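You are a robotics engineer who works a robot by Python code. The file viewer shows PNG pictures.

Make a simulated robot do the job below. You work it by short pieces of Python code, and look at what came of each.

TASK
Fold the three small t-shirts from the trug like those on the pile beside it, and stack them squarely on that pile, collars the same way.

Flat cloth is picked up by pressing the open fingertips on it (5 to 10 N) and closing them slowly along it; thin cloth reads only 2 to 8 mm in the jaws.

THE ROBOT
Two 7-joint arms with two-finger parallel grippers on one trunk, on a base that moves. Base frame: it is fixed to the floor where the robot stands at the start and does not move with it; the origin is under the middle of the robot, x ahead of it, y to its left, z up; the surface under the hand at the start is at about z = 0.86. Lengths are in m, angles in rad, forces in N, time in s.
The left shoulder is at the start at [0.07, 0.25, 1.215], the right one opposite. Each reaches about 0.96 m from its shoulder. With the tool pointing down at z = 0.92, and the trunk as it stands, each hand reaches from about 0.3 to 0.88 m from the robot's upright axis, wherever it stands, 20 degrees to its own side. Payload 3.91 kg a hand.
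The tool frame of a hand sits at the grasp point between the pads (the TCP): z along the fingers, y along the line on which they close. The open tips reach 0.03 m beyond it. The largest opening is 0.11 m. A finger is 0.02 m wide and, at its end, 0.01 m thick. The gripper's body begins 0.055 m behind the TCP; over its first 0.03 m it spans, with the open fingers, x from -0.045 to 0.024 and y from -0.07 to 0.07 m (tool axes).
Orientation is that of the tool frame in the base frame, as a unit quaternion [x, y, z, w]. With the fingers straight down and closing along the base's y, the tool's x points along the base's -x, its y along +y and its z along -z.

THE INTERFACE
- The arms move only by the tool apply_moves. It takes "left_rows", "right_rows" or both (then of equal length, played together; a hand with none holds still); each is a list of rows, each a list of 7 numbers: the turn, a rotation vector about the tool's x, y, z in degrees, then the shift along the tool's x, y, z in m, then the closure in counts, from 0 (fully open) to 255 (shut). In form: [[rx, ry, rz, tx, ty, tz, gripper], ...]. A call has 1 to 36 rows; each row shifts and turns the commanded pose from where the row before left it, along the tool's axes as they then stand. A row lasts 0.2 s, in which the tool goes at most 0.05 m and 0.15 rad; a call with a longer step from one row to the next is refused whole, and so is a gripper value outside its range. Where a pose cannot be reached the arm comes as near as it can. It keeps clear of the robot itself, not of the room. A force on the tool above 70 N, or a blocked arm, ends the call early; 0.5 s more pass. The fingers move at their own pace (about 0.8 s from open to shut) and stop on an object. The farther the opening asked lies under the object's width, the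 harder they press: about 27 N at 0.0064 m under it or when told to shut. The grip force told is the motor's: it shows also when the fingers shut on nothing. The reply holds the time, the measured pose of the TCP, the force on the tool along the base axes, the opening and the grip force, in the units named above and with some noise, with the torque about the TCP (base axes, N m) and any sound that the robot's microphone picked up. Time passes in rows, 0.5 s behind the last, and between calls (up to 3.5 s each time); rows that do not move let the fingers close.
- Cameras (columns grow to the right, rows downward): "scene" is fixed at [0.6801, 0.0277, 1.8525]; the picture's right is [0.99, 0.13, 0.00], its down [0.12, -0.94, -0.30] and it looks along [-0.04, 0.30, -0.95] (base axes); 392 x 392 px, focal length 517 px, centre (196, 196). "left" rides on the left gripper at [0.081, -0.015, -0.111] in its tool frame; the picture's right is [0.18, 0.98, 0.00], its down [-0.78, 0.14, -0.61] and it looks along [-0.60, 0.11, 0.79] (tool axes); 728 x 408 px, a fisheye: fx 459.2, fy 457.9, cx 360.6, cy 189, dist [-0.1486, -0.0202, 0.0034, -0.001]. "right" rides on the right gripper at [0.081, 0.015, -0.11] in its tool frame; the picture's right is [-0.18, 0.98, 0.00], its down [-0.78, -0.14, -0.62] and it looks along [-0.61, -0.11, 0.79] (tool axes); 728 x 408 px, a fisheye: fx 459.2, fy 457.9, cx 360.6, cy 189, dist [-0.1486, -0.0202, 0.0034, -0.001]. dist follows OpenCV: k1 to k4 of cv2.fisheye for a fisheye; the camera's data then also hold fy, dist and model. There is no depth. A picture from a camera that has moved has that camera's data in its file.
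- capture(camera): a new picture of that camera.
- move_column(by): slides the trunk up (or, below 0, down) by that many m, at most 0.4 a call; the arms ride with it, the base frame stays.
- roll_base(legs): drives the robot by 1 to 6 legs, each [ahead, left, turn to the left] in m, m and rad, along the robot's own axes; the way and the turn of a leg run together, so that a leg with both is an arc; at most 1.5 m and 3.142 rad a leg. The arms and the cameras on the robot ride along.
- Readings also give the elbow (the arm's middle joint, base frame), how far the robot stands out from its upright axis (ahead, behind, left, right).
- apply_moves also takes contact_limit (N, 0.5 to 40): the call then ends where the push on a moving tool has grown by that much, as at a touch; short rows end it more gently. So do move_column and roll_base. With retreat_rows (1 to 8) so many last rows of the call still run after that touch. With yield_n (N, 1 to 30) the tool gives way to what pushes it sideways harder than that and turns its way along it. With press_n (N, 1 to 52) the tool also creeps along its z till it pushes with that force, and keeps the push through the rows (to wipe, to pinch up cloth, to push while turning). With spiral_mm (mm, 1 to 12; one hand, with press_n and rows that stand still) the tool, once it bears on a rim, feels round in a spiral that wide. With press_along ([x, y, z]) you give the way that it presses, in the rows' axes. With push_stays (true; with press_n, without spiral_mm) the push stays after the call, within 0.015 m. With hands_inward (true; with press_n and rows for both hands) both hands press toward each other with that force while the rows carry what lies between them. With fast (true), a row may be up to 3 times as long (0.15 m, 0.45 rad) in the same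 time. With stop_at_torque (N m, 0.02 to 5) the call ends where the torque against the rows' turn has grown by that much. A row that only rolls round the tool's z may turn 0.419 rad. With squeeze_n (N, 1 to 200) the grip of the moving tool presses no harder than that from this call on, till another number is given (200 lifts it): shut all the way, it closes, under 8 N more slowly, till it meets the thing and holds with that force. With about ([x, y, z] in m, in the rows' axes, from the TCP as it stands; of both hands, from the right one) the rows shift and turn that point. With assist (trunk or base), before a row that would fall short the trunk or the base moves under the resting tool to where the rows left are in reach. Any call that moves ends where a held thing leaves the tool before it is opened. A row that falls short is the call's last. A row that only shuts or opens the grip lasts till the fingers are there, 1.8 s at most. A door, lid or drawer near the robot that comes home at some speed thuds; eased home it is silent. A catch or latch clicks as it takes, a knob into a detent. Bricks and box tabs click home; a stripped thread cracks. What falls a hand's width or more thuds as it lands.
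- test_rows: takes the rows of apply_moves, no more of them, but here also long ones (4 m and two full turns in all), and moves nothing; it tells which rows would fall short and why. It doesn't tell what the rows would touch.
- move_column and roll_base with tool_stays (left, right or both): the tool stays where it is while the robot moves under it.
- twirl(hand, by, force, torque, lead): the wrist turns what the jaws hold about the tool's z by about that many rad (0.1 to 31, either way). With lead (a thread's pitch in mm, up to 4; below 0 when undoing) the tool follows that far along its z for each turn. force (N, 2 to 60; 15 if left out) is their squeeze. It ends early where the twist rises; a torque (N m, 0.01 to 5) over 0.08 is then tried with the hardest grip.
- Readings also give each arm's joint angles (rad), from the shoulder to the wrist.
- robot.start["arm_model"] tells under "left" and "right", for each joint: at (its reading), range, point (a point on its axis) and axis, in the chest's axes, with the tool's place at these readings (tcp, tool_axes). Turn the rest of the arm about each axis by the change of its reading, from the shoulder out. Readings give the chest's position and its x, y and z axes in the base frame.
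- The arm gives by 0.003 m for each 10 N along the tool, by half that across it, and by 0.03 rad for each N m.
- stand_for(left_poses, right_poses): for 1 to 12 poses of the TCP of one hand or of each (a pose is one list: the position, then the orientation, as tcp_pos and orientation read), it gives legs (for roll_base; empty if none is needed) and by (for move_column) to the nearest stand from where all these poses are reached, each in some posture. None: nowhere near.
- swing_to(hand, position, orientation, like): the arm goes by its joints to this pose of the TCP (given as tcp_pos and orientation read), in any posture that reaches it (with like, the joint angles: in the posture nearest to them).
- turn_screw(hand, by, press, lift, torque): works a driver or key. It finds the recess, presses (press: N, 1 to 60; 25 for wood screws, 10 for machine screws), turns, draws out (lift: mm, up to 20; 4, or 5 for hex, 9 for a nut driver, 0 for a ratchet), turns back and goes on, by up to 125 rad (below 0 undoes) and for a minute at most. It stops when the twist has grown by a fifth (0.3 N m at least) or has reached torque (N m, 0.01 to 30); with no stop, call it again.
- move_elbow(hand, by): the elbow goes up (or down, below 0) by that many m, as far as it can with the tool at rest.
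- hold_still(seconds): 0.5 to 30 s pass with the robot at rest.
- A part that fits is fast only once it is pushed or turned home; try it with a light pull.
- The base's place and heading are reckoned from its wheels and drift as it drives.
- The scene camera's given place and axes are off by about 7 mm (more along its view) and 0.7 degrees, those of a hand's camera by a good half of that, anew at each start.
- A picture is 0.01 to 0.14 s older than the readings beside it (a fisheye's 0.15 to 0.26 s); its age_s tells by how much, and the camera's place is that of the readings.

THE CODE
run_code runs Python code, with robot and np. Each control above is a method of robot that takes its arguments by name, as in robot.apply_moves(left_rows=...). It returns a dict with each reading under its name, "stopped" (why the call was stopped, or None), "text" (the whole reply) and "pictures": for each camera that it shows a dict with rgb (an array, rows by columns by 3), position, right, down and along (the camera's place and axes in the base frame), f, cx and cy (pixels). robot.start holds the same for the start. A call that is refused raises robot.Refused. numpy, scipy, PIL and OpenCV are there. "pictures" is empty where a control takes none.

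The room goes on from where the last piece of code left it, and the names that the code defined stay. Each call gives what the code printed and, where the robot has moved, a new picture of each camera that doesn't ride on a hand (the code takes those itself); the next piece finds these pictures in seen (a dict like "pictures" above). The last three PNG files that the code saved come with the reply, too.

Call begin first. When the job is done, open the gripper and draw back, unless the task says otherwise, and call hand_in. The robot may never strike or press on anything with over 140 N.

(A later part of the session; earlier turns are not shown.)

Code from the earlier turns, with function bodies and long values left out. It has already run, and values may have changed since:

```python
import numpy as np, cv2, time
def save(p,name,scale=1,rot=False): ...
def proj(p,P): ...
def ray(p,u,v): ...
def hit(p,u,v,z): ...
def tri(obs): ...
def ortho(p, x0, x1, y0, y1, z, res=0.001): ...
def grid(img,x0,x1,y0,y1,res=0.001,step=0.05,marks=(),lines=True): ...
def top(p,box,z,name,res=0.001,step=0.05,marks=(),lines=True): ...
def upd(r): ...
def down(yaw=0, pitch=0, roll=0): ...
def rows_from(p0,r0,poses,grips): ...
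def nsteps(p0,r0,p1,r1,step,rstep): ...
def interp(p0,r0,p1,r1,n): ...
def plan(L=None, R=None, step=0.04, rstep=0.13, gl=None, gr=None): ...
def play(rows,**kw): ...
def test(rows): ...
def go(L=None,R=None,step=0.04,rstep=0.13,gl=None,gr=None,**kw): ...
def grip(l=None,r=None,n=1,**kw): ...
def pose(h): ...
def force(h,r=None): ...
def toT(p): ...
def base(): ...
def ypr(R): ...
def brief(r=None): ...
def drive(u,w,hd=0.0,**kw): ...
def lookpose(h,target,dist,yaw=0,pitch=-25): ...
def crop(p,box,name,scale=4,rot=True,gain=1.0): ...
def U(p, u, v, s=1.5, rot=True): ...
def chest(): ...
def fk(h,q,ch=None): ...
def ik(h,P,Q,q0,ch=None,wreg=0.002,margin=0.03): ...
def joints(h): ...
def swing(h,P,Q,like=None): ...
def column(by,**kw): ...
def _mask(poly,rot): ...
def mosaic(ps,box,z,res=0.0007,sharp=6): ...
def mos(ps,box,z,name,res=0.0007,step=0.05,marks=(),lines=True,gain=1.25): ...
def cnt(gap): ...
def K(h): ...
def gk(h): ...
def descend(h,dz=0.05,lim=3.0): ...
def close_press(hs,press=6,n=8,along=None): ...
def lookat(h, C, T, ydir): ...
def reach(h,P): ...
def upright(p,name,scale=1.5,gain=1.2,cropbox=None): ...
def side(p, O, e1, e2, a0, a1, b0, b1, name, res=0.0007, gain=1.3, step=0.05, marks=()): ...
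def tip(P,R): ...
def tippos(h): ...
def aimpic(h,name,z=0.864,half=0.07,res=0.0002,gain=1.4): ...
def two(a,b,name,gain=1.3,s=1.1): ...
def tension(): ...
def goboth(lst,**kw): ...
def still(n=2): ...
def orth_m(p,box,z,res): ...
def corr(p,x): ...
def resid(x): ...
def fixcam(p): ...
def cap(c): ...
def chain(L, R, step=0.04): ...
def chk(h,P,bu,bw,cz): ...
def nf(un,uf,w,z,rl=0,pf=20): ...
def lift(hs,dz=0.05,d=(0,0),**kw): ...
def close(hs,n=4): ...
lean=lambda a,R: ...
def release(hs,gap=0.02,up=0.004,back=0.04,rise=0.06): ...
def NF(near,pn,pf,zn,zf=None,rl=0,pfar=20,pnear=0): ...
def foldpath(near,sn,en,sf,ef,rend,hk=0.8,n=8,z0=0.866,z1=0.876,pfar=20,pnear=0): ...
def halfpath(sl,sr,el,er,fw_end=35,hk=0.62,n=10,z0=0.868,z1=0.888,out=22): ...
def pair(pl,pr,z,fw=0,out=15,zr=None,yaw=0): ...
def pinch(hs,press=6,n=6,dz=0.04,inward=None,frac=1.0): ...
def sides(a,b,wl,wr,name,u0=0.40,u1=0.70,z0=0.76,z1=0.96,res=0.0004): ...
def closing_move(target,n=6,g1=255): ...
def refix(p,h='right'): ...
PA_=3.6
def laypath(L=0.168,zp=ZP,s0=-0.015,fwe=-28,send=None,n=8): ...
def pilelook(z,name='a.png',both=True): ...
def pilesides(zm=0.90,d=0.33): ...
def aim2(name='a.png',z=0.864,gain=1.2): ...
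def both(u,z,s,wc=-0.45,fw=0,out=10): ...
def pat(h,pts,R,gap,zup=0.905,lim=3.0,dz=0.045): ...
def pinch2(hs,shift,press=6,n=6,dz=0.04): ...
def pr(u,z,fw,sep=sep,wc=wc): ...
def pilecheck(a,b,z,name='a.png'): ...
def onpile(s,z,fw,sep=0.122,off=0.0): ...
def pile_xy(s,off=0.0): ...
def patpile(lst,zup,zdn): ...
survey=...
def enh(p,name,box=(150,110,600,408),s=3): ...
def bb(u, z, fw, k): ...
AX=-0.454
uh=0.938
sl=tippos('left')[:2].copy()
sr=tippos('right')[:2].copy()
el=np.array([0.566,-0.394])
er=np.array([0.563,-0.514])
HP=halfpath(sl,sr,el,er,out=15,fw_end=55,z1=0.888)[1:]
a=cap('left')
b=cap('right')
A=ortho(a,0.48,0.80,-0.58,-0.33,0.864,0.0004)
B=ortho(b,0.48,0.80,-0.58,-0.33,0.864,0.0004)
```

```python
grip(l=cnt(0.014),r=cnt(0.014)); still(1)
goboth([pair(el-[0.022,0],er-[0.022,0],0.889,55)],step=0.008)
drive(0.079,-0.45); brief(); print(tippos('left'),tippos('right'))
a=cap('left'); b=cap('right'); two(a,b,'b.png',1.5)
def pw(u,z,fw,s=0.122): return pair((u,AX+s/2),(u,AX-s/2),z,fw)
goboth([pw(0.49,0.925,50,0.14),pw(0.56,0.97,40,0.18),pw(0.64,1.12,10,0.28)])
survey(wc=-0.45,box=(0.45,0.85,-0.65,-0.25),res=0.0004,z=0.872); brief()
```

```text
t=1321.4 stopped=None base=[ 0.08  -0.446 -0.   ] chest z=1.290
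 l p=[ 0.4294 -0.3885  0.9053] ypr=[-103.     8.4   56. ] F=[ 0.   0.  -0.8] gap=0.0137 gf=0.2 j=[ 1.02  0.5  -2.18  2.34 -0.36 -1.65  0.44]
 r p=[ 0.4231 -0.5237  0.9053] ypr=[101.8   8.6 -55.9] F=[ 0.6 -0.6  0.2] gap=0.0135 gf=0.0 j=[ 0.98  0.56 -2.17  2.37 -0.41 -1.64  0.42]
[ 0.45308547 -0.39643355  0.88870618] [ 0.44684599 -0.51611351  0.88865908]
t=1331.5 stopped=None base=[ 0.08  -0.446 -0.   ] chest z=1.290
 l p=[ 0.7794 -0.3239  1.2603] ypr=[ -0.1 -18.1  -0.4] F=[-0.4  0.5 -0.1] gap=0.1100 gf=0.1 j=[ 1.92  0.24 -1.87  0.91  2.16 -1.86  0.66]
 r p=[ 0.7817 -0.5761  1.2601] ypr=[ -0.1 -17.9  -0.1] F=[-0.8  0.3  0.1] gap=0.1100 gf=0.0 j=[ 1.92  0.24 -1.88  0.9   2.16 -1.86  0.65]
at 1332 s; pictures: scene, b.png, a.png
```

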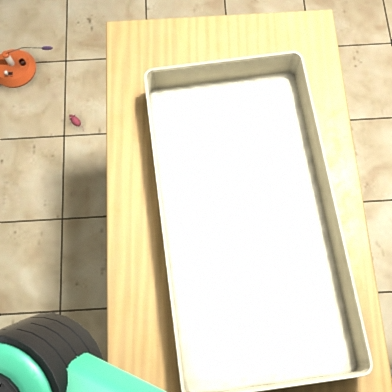

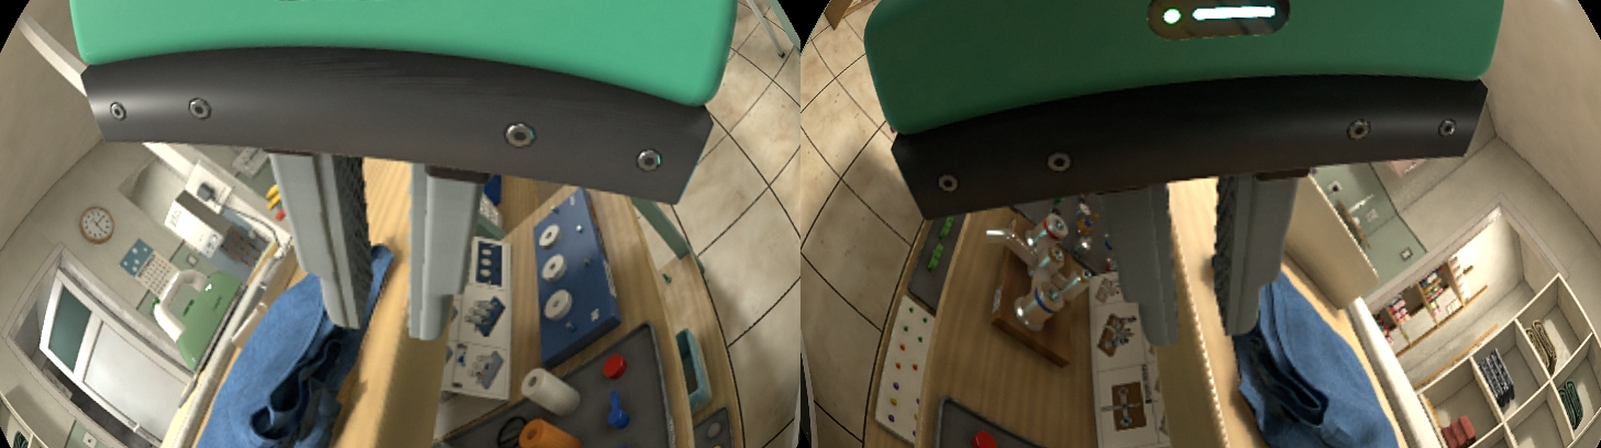

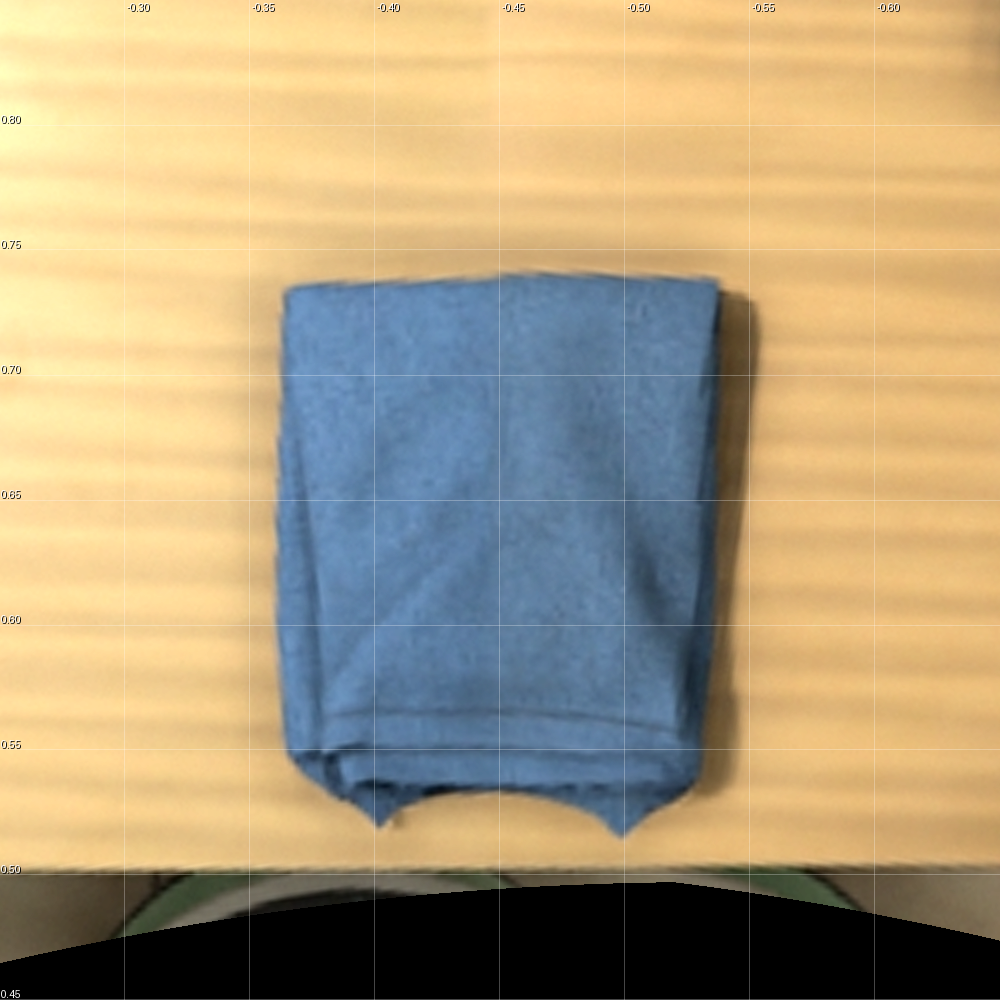

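```python
AX=-0.449
Lw=(np.array([0.62,-0.25,1.15]),down(-30,0))
goboth([(Lw,tip([0.765,AX,0.98],down(0,5)))],gr=cnt(0.10))
go(R=tip([0.760,AX,0.88],down(0,3)),step=0.03)
go(R=tip([0.758,AX,0.8645],down(0,3)),step=0.005,contact_limit=3.0); print(tippos('right'),force('right'))
go(R=tip([0.662,AX,0.8645],down(0,3)),step=0.008); print(tippos('right'),force('right'))
go(R=[tip([0.685,AX,0.868],down(0,3)),tip([0.70,AX,0.95],down(0,3))],step=0.015)
P=lookpose('right',[0.57,AX,0.87],0.42,0,-20); go(R=P,gr=0); still(1); p=cap('right')
mos([p],(0.40,0.75,-0.62,-0.28),0.868,'a.png',0.0004,step=0.02,gain=1.5); brief()
```

```text
[ 0.75884079 -0.44852312  0.86343842] [-0.42974907 -0.12375677 -0.2       ]
[ 0.661664   -0.44890913  0.86434474] [-1.19092171 -0.38949387  0.7       ]
t=1345.6 stopped=None base=[ 0.08  -0.446 -0.   ] chest z=1.290
 l p=[ 0.6199 -0.2505  1.1509] ypr=[-29.8  -0.3   0.2] F=[-0.3  0.9 -1.2] gap=0.1100 gf=0.0 j=[ 1.98  0.76 -1.94  1.93  1.81 -1.4   0.58]
 r p=[ 0.5488 -0.4367  1.1538] ypr=[ -0.2 -20.   -0.4] F=[ 0.1  0.1 -0.2] gap=0.1100 gf=0.0 j=[ 1.92  0.27 -1.87  1.73  2.22 -1.42  1.3 ]
at 1346 s; pictures: scene, a.png
```

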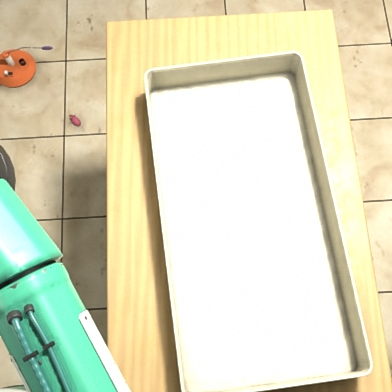

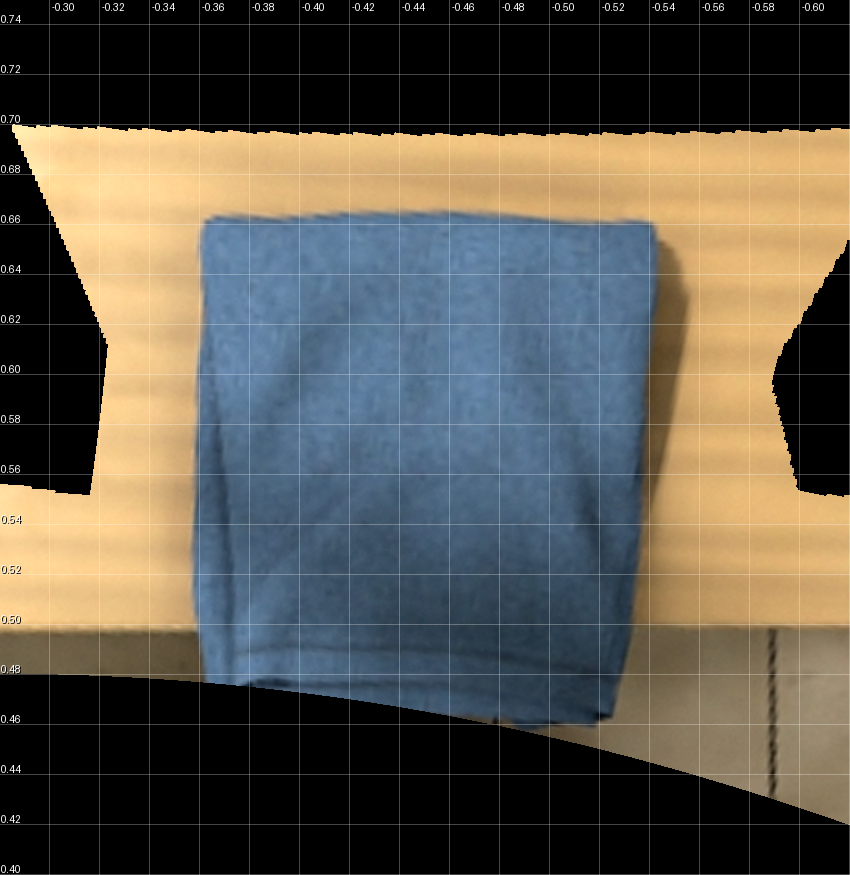

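```python
AX=-0.449
go(R=[tip([0.685,AX,0.97],down(0,3)),tip([0.683,AX,0.88],down(0,3))],gr=cnt(0.10),step=0.035)
go(R=tip([0.682,AX,0.8645],down(0,3)),step=0.005,contact_limit=3.0)
go(R=tip([0.654,AX,0.8645],down(0,3)),step=0.007); print(tippos('right'),force('right'))
go(R=[tip([0.677,AX,0.868],down(0,3)),tip([0.69,AX,0.95],down(0,3))],step=0.015)
goboth([pr(0.64,1.12,10,0.32,wc=AX)],gl=0,gr=0)
drive(0.033,-0.449); column(0.02); brief()
WC=-0.448
def P_(u,z,fw,sep=0.122): return pr(u,z,fw,sep,wc=WC)
goboth([P_(0.57,1.08,20,0.30),P_(0.47,0.98,50,0.18),P_(0.428,0.91,68,0.15)]); still(1); brief()
a=cap('left'); b=cap('right'); two(a,b,'b.png',1.5)
A=ortho(a,0.42,0.70,-0.58,-0.33,0.861,0.0004); B=ortho(b,0.42,0.70,-0.58,-0.33,0.861,0.0004)
save(np.concatenate([np.asarray(grid(np.clip(x*1.6,0,255).astype(np.uint8),0.42,0.70,-0.58,-0.33,0.0004,0.02)) for x in(A,B)],1),'a.png')
```

```text
[ 0.65263043 -0.44683865  0.8650415 ] [ 0.4734039  -0.18944325 -0.2       ]
t=1358.7 stopped=None base=[ 0.034 -0.452 -0.005] chest z=1.308
 l p=[ 0.59   -0.2865  1.1694] ypr=[-92.9  14.7  10.4] F=[-0.4 -0.2  0.4] gap=0.1100 gf=0.1 j=[ 1.86  0.85 -1.81  1.99  1.7  -1.16 -0.47]
 r p=[ 0.5887 -0.6191  1.1682] ypr=[ 92.6  14.5 -10.2] F=[ 0.9 -0.8 -0.4] gap=0.1100 gf=0.0 j=[ 1.97  0.83 -1.95  1.99  1.75 -1.09 -0.49]
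t=1362.0 stopped=None base=[ 0.034 -0.452 -0.005] chest z=1.310
 l p=[ 0.4001 -0.3643  0.9223] ypr=[-103.9    5.5   68.6] F=[-0.4 -0.1 -0.4] gap=0.1100 gf=0.0 j=[ 0.92  0.6  -2.17  2.27 -0.68 -1.62  0.38]
 r p=[ 0.3988 -0.5318  0.9213] ypr=[103.8   5.6 -69. ] F=[ 0.3 -0.4  0.8] gap=0.1100 gf=0.1 j=[ 0.92  0.58 -2.18  2.26 -0.68 -1.64  0.38]
at 1362 s; pictures: scene, b.png, a.png
```

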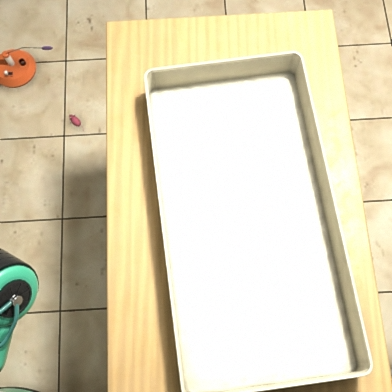

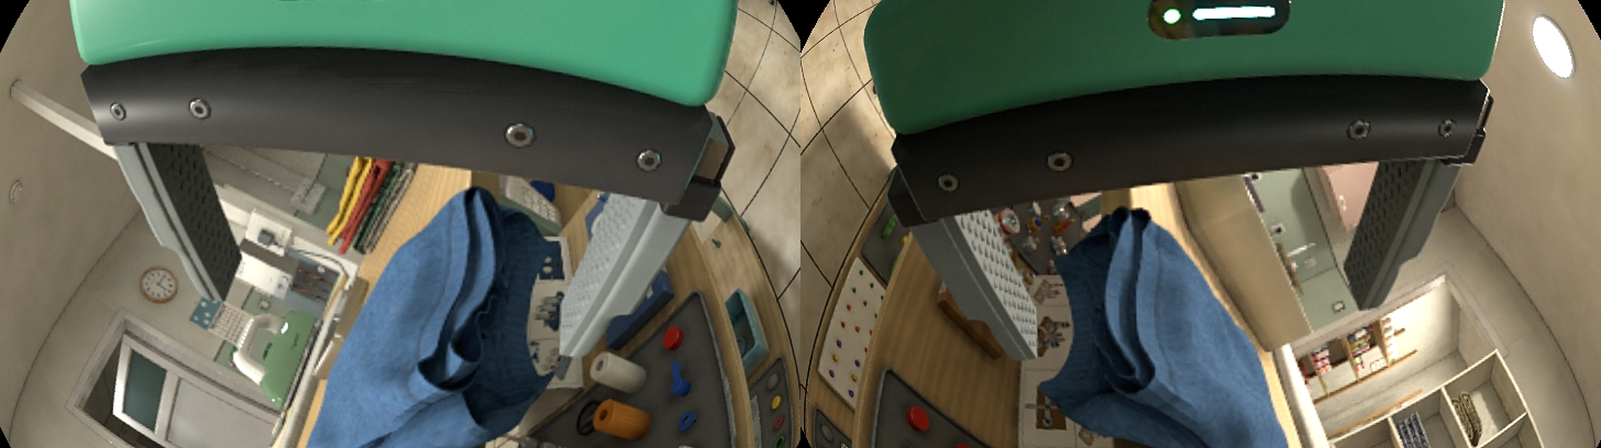

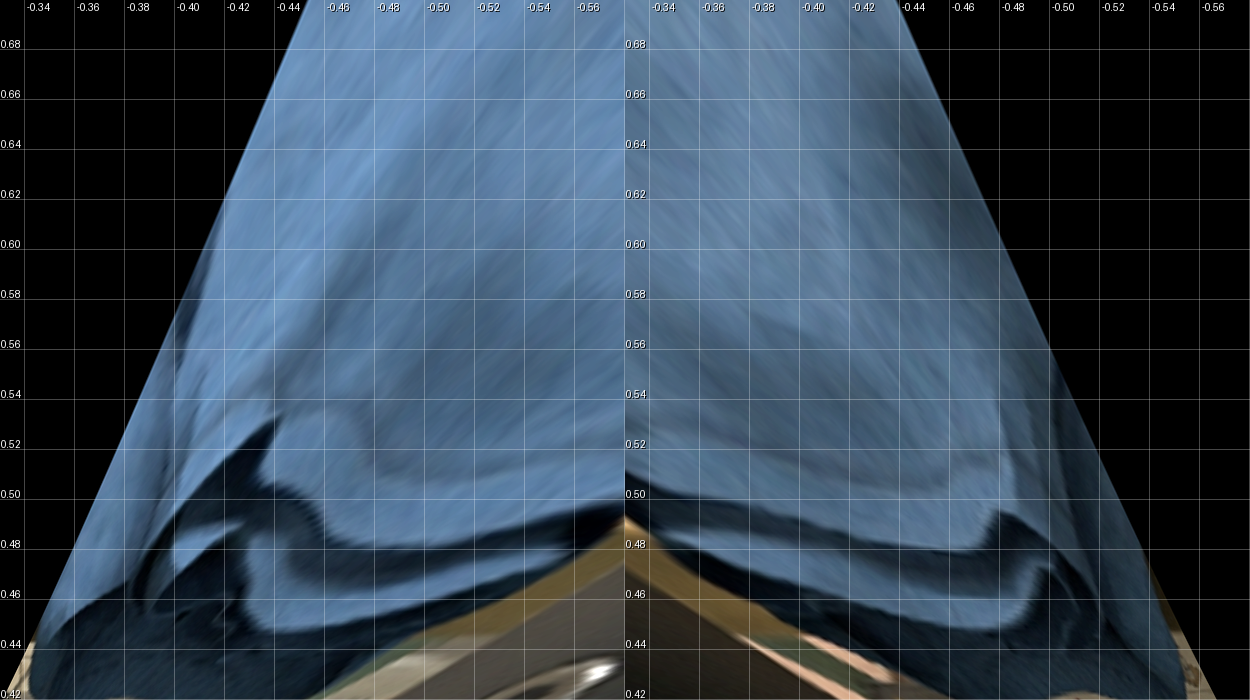

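```python
goboth([P_(0.425,0.858,80,0.14)],step=0.02)
r=goboth([P_(0.455,0.858,80,0.122),P_(0.489,0.858,80,0.122)],step=0.008,contact_limit=3.0); print(r['stopped']); still(1); brief()
a=cap('left'); b=cap('right'); two(a,b,'a.png',1.6)
```

```text
None
t=1366.6 stopped=None base=[ 0.034 -0.452 -0.005] chest z=1.311
 l p=[ 0.461  -0.3804  0.863 ] ypr=[-105.1    2.3   80.3] F=[-0.6  0.   0.1] gap=0.1100 gf=0.1 j=[ 0.81  0.55 -2.08  1.94 -0.9  -1.49  0.45]
 r p=[ 0.4619 -0.5165  0.8626] ypr=[104.7   2.5 -80. ] F=[ 0.2 -0.2 -0.3] gap=0.1100 gf=0.1 j=[ 0.8   0.54 -2.06  1.93 -0.9  -1.48  0.45]
at 1367 s; pictures: scene, a.png
```

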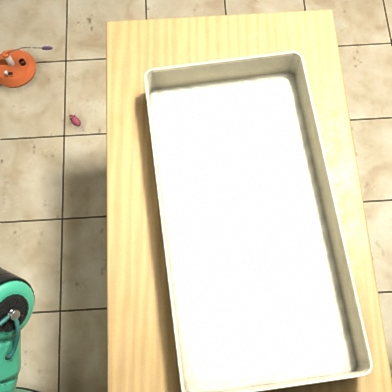

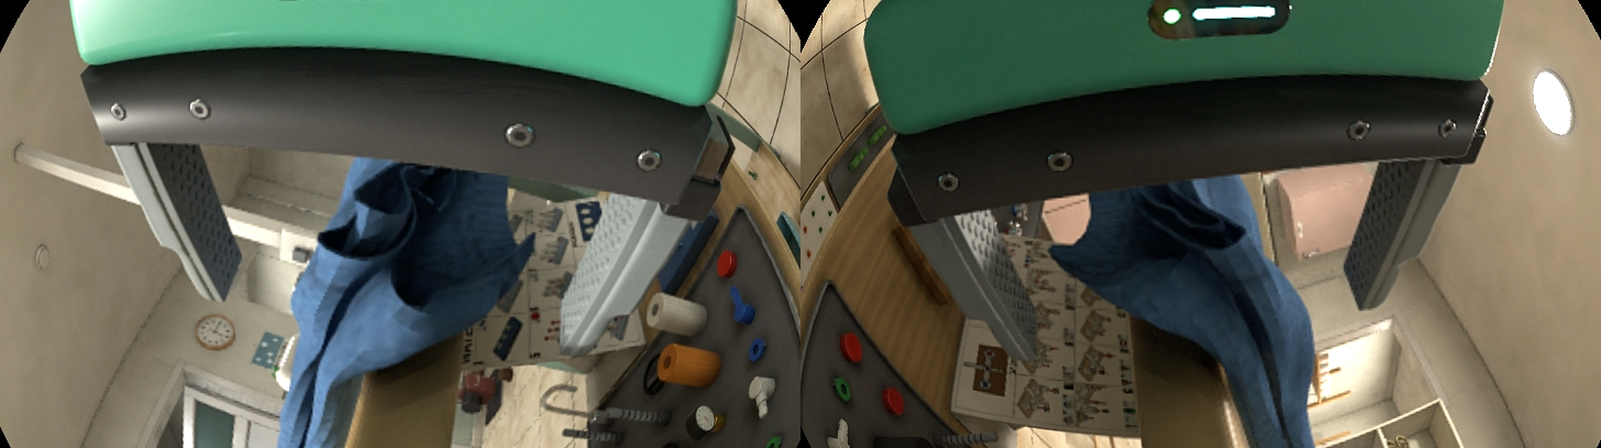

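```python
closing_move(P_(0.490,0.866,80),8,cnt(0.03)); brief()
a=cap('left'); b=cap('right'); two(a,b,'b.png',1.6)
grip(l=255,r=255); still(2); brief()
a=cap('left'); b=cap('right'); two(a,b,'a.png',1.6)
```

```text
t=1368.6 stopped=None base=[ 0.034 -0.452 -0.005] chest z=1.311
 l p=[ 0.4617 -0.38    0.8709] ypr=[-104.8    2.6   80.4] F=[-0.6  0.   1.7] gap=0.0297 gf=0.2 j=[ 0.82  0.56 -2.07  1.96 -0.89 -1.49  0.44]
 r p=[ 0.4606 -0.5184  0.8708] ypr=[104.7   2.5 -80. ] F=[-1.1  0.1 -0.6] gap=0.0298 gf=0.1 j=[ 0.8   0.55 -2.05  1.96 -0.89 -1.48  0.43]
t=1370.2 stopped=None base=[ 0.034 -0.452 -0.005] chest z=1.311
 l p=[ 0.4614 -0.3798  0.8711] ypr=[-104.8    2.7   80.5] F=[-0.5  0.1  1. ] gap=0.0074 gf=17.6 j=[ 0.82  0.56 -2.07  1.96 -0.89 -1.49  0.44]
 r p=[ 0.4605 -0.5187  0.8711] ypr=[104.6   2.4 -80.4] F=[0.7 0.5 0.7] gap=0.0074 gf=16.3 j=[ 0.8   0.55 -2.05  1.96 -0.9  -1.48  0.43]
at 1370 s; pictures: scene, b.png, a.png
```

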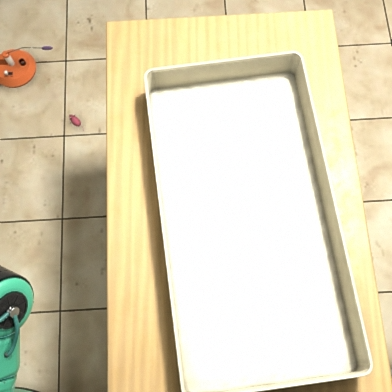

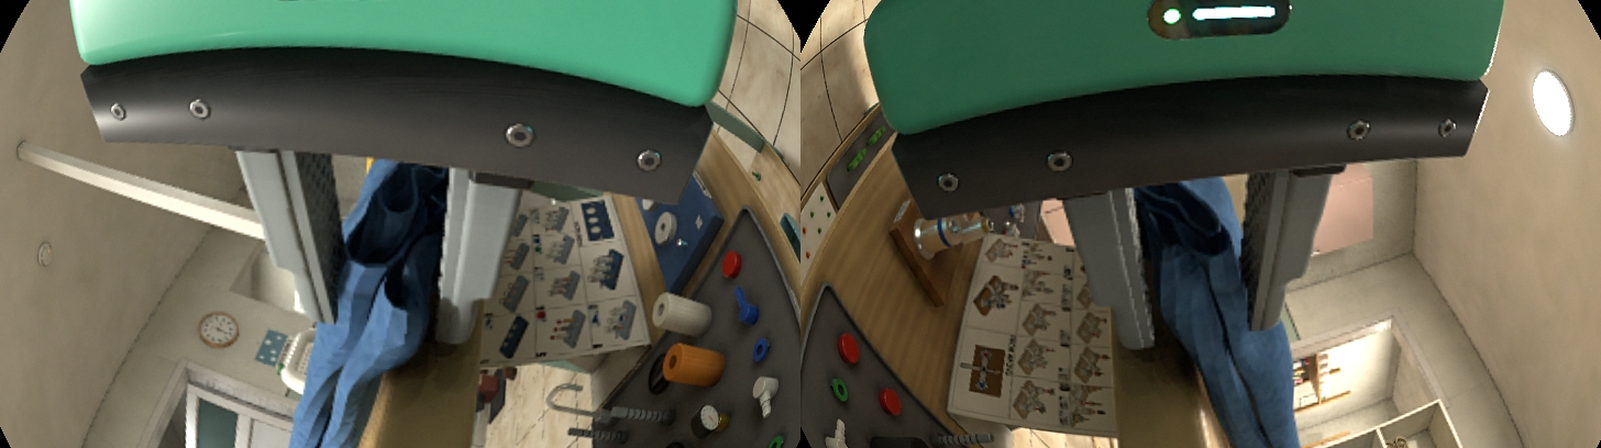

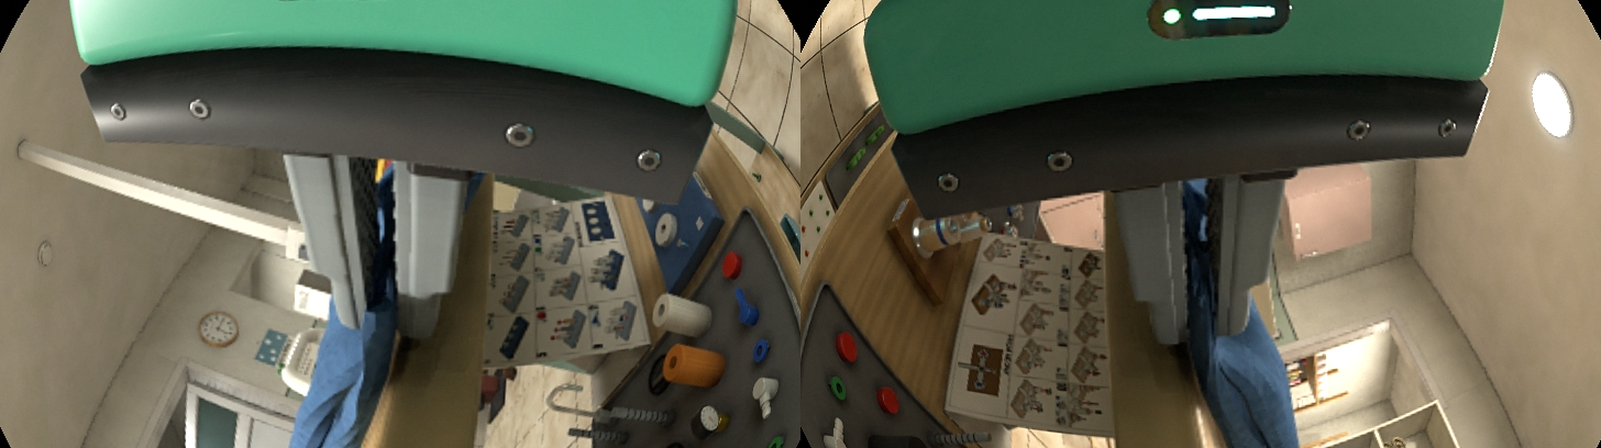

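```python
Lp=0.164; uf=0.654
W=[P_(uf-Lp*np.cos(t),0.866+Lp*np.sin(t),80*(1-t/(np.pi/2))) for t in np.radians([10,20,30,45,60,75,90])]+[P_(0.655,1.10,0),P_(0.655,1.24,0)]
goboth(W,step=0.02); still(3); brief()
a=cap('left'); b=cap('right'); two(a,b,'a.png',1.6)
```

```text
t=1377.3 stopped=None base=[ 0.034 -0.452 -0.005] chest z=1.309
 l p=[ 0.655  -0.3774  1.2677] ypr=[-89.9  15.    0.2] F=[-0.1  0.1 -0.4] gap=0.0072 gf=16.8 j=[ 1.73  0.51 -1.42  1.55  1.83 -1.56 -0.49]
 r p=[ 0.6555 -0.5148  1.2669] ypr=[90.3 15.2 -0.1] F=[ 0.   0.7 -1.7] gap=0.0073 gf=16.4 j=[ 1.71  0.49 -1.4   1.53  1.81 -1.57 -0.5 ]
at 1377 s; pictures: scene, a.png
```

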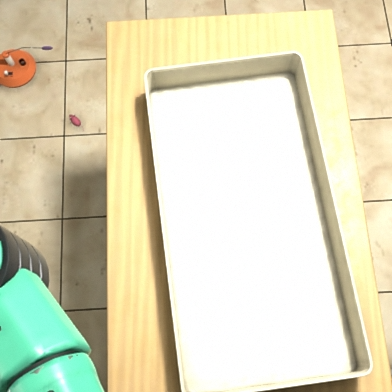

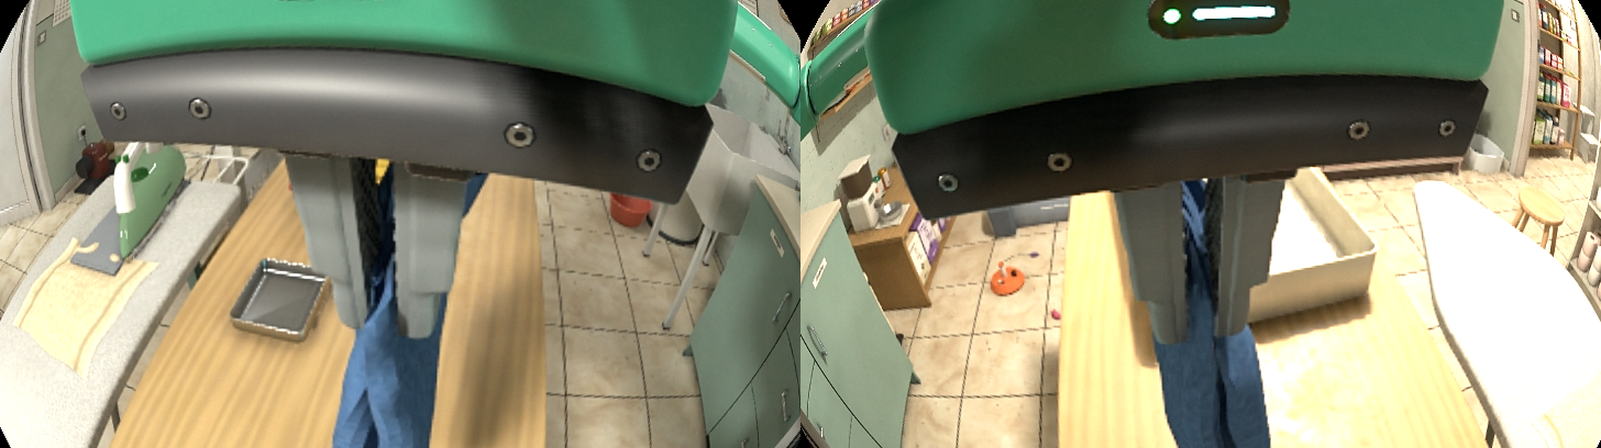

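```python
drive(0.145,-1.052); still(3); brief()
a=cap('left'); b=cap('right'); two(a,b,'b.png',1.4); pilecheck(a,b,0.955)
A=ortho(a,0.42,0.60,-1.45,-0.95,0.860,0.0006); B=ortho(b,0.42,0.60,-1.15,-0.65,0.860,0.0006)
save(np.concatenate([np.asarray(grid(np.clip(A*1.3,0,255).astype(np.uint8),0.42,0.60,-1.45,-0.95,0.0006,0.02)),np.asarray(grid(np.clip(B*1.3,0,255).astype(np.uint8),0.42,0.60,-1.15,-0.65,0.0006,0.02))],0),'c.png')
```

```text
t=1382.0 stopped=None base=[ 0.142 -1.07  -0.009] chest z=1.310
 l p=[ 0.7679 -0.9975  1.2682] ypr=[-90.1  14.9   0.2] F=[ 0.4  0.7 -0.2] gap=0.0072 gf=16.7 j=[ 1.73  0.51 -1.42  1.55  1.83 -1.56 -0.49]
 r p=[ 0.7699 -1.1366  1.269 ] ypr=[90.1 15.3 -0. ] F=[-0.2  0.7 -0.7] gap=0.0073 gf=16.1 j=[ 1.71  0.49 -1.4   1.53  1.81 -1.57 -0.5 ]
at 1382 s; pictures: scene, b.png, a.png, c.png
```

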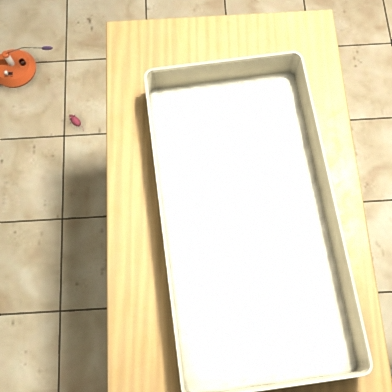

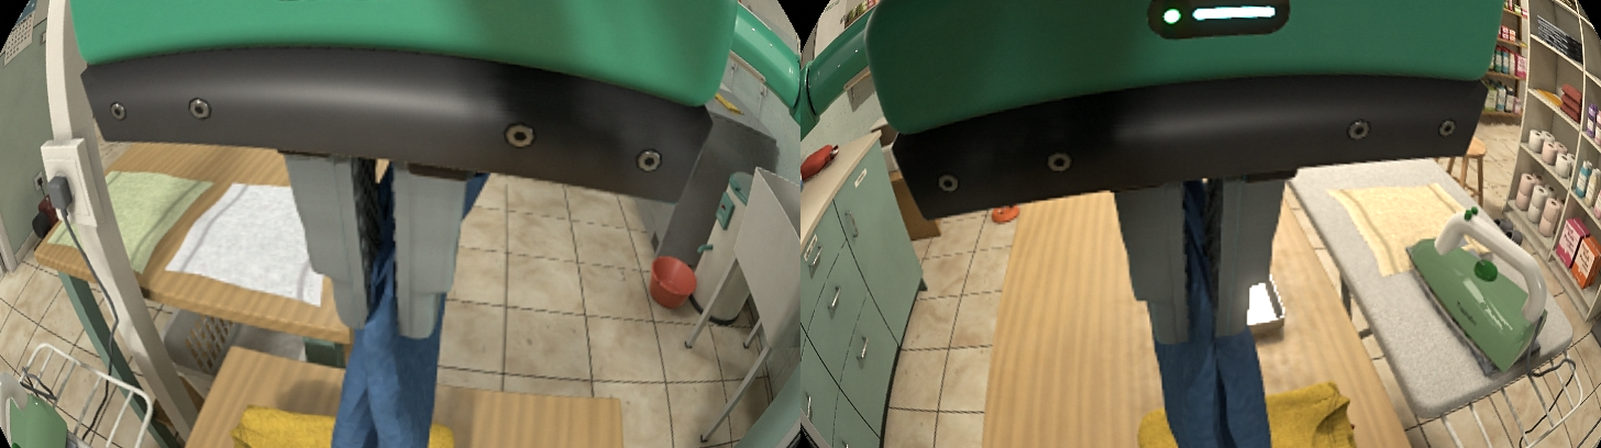

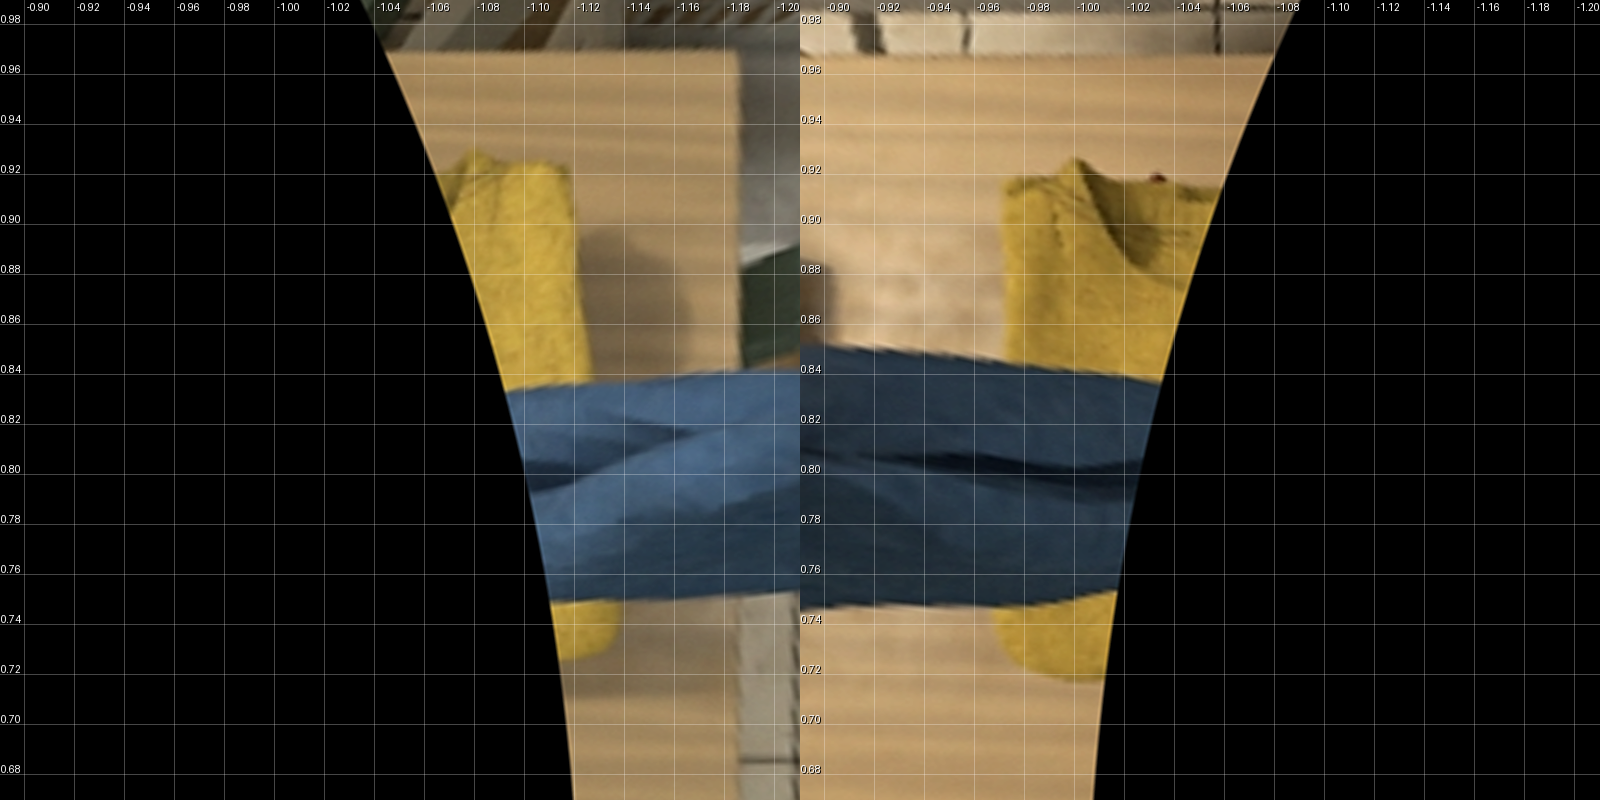

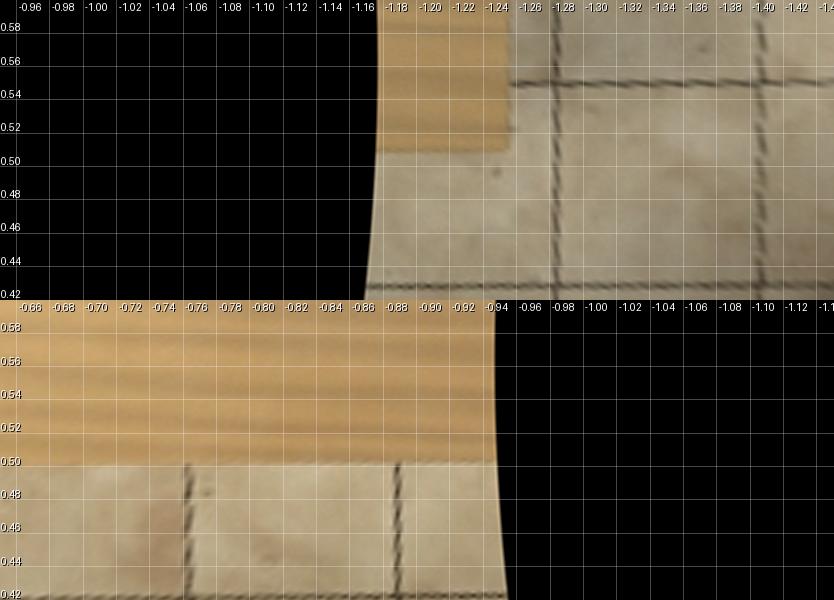

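```python
drive(0.172,-1.058)
goboth([pr(0.66,1.26,0,0.122,wc=-0.90)],step=0.025); still(3); a=cap('left')
goboth([pr(0.66,1.26,0,0.122,wc=-1.19)],step=0.025); still(3); b=cap('right')
goboth([pr(0.69,1.26,0,0.122,wc=-1.055)],step=0.025)
pilecheck(a,b,0.948); two(a,b,'b.png',1.4); brief()
```

```text
t=1396.1 stopped=None base=[ 0.172 -1.053  0.002] chest z=1.308
 l p=[ 0.6912 -0.986   1.2914] ypr=[-89.8  14.8  -0.2] F=[-0.2 -0.7 -0.2] gap=0.0072 gf=17.2 j=[ 1.79  0.6  -1.39  1.87  1.9  -1.55 -0.25]
 r p=[ 0.6897 -1.1202  1.2891] ypr=[89.7 15.1 -0.3] F=[ 0.6 -0.3 -0.1] gap=0.0073 gf=16.2 j=[ 1.75  0.59 -1.35  1.88  1.87 -1.57 -0.22]
at 1396 s; pictures: scene, a.png, b.png
```

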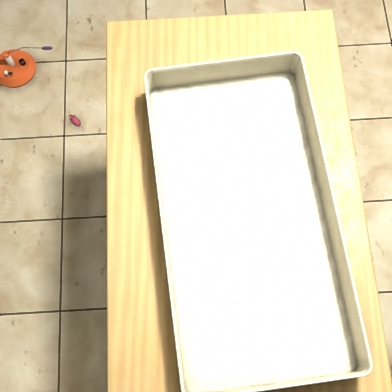

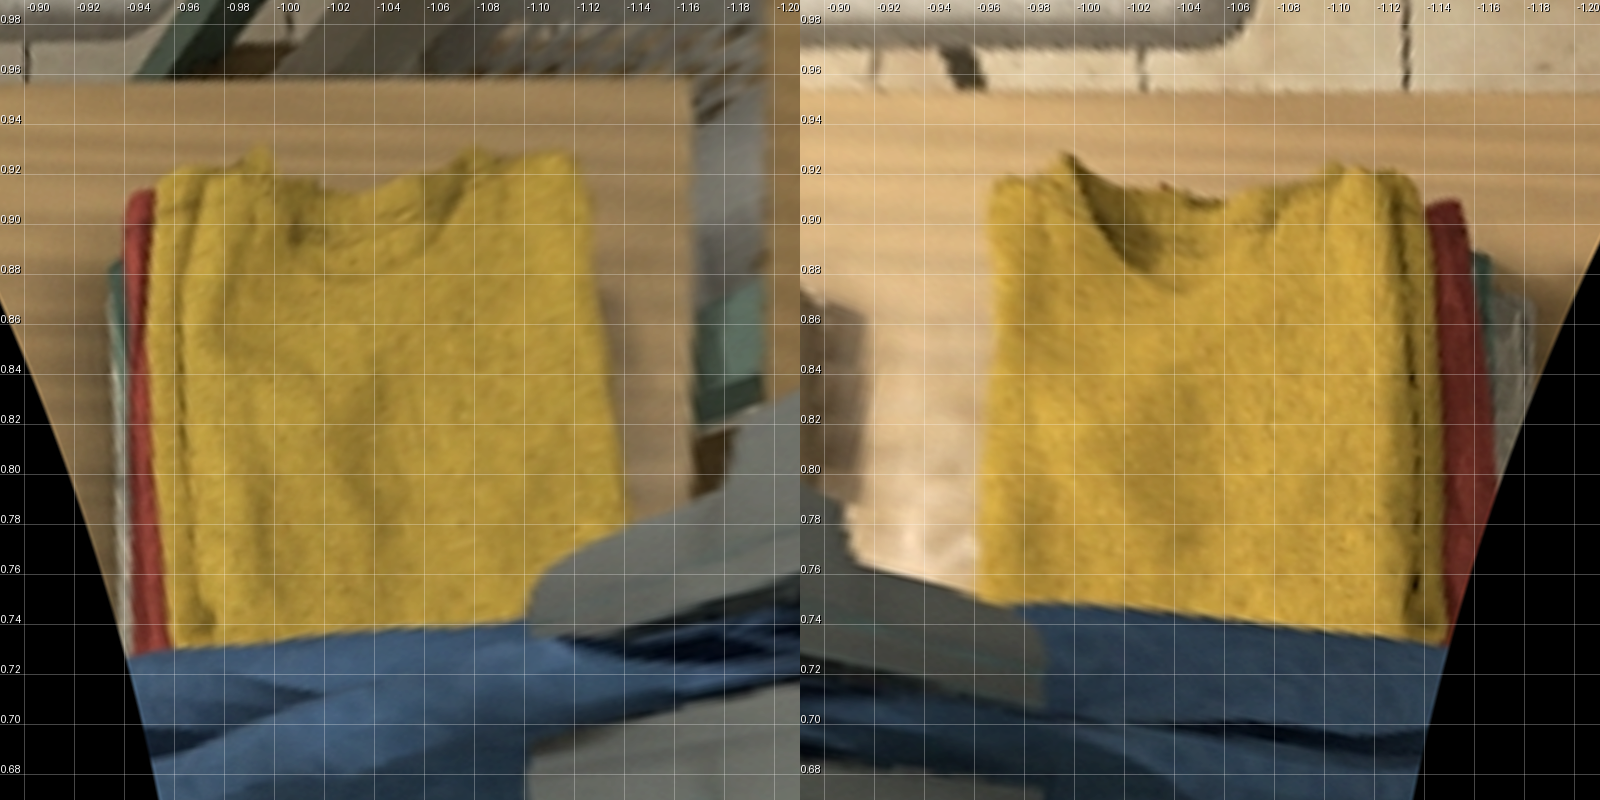

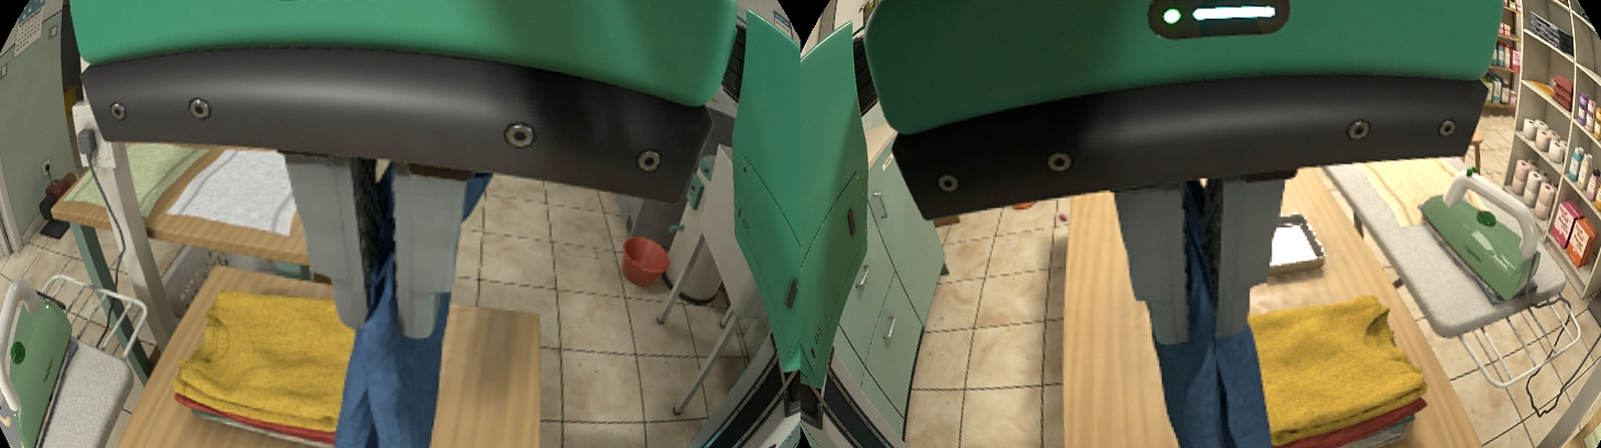

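```python
PILE=np.array([0.712,-1.056]); print(PA_)
goboth([onpile(-0.011,1.27,0)],step=0.02); column(-0.10); still(2); brief()
LP=laypath(0.163,0.962,s0=-0.011,fwe=-27,send=0.155)
print(test(plan(L=[p for p,q in LP],R=[q for p,q in LP],step=0.03)))
r=goboth(LP[:2],step=0.015); still(1)
a=cap('left'); b=cap('right'); two(a,b,'b.png',1.5); brief()
```

```text
3.6
t=1399.8 stopped=None base=[ 0.172 -1.053  0.002] chest z=1.209
 l p=[ 0.6956 -0.9877  1.2001] ypr=[-86.5  15.    0.4] F=[-0.6 -0.5 -0.9] gap=0.0072 gf=16.8 j=[ 1.8   0.59 -1.39  1.86  1.89 -1.55 -0.19]
 r p=[ 0.7049 -1.1256  1.2004] ypr=[93.8 15.  -0. ] F=[ 0.   0.7 -0.9] gap=0.0073 gf=15.4 j=[ 1.75  0.58 -1.34  1.8   1.9  -1.61 -0.35]
every row is in reach
t=1401.8 stopped=None base=[ 0.172 -1.053  0.002] chest z=1.209
 l p=[ 0.6963 -0.9876  1.148 ] ypr=[-86.4  14.9  -0.2] F=[-0.1 -0.7 -0.6] gap=0.0072 gf=16.9 j=[ 1.72  0.61 -1.42  1.9   1.82 -1.49 -0.19]
 r p=[ 0.7065 -1.1251  1.1488] ypr=[93.8 15.  -0. ] F=[-0.8 -0.1 -0.3] gap=0.0073 gf=15.5 j=[ 1.68  0.6  -1.37  1.85  1.82 -1.55 -0.35]
at 1402 s; pictures: scene, b.png
```

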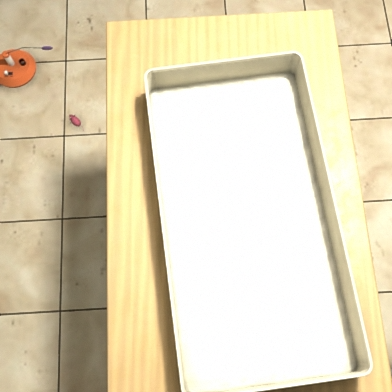

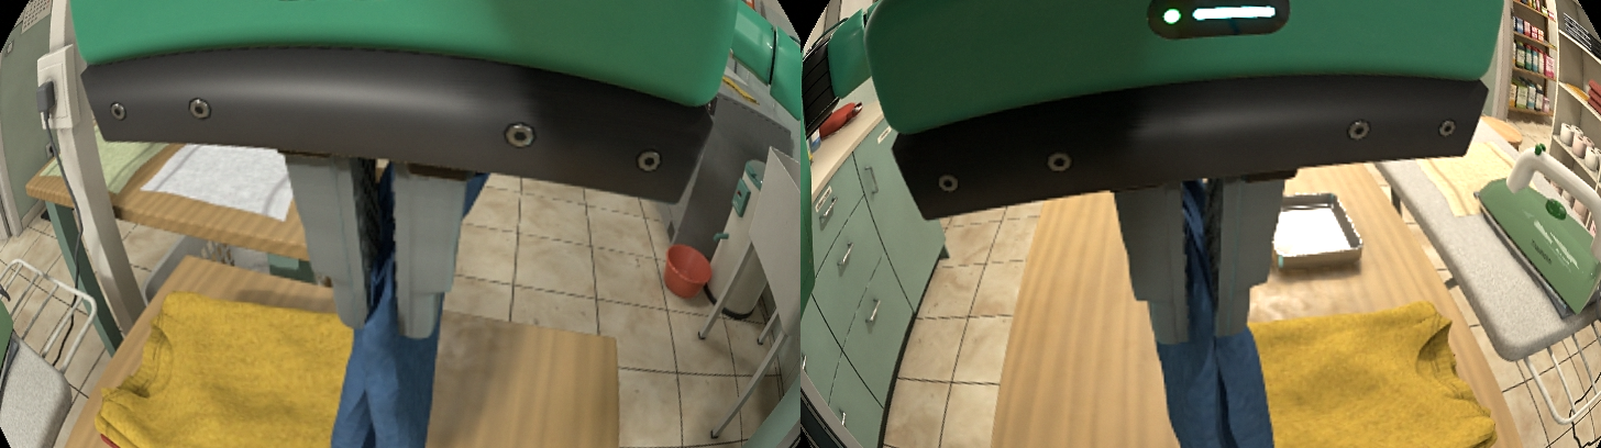

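```python
r=goboth(LP[2:],step=0.015); still(2); brief(); print(tippos('left'),tippos('right'))
a=cap('left'); b=cap('right'); two(a,b,'b.png',1.5); pilecheck(a,b,0.975)
```

```text
t=1406.9 stopped=None base=[ 0.172 -1.053  0.002] chest z=1.214
 l p=[ 0.8762 -0.9778  1.0058] ypr=[-79.6  13.6 -28. ] F=[-0.8 -0.3 -0.3] gap=0.0072 gf=16.8 j=[ 1.48  0.24 -1.48  0.84  1.96 -1.75 -0.8 ]
 r p=[ 0.8851 -1.1135  1.0071] ypr=[86.7 13.5 27.9] F=[-0.5  0.1  0.2] gap=0.0071 gf=15.6 j=[ 1.48  0.13 -1.45  0.7   1.89 -1.83 -0.95]
[ 0.86342623 -0.98649529  0.98005784] [ 0.87143366 -1.10653593  0.98132581]
at 1407 s; pictures: scene, b.png, a.png
```

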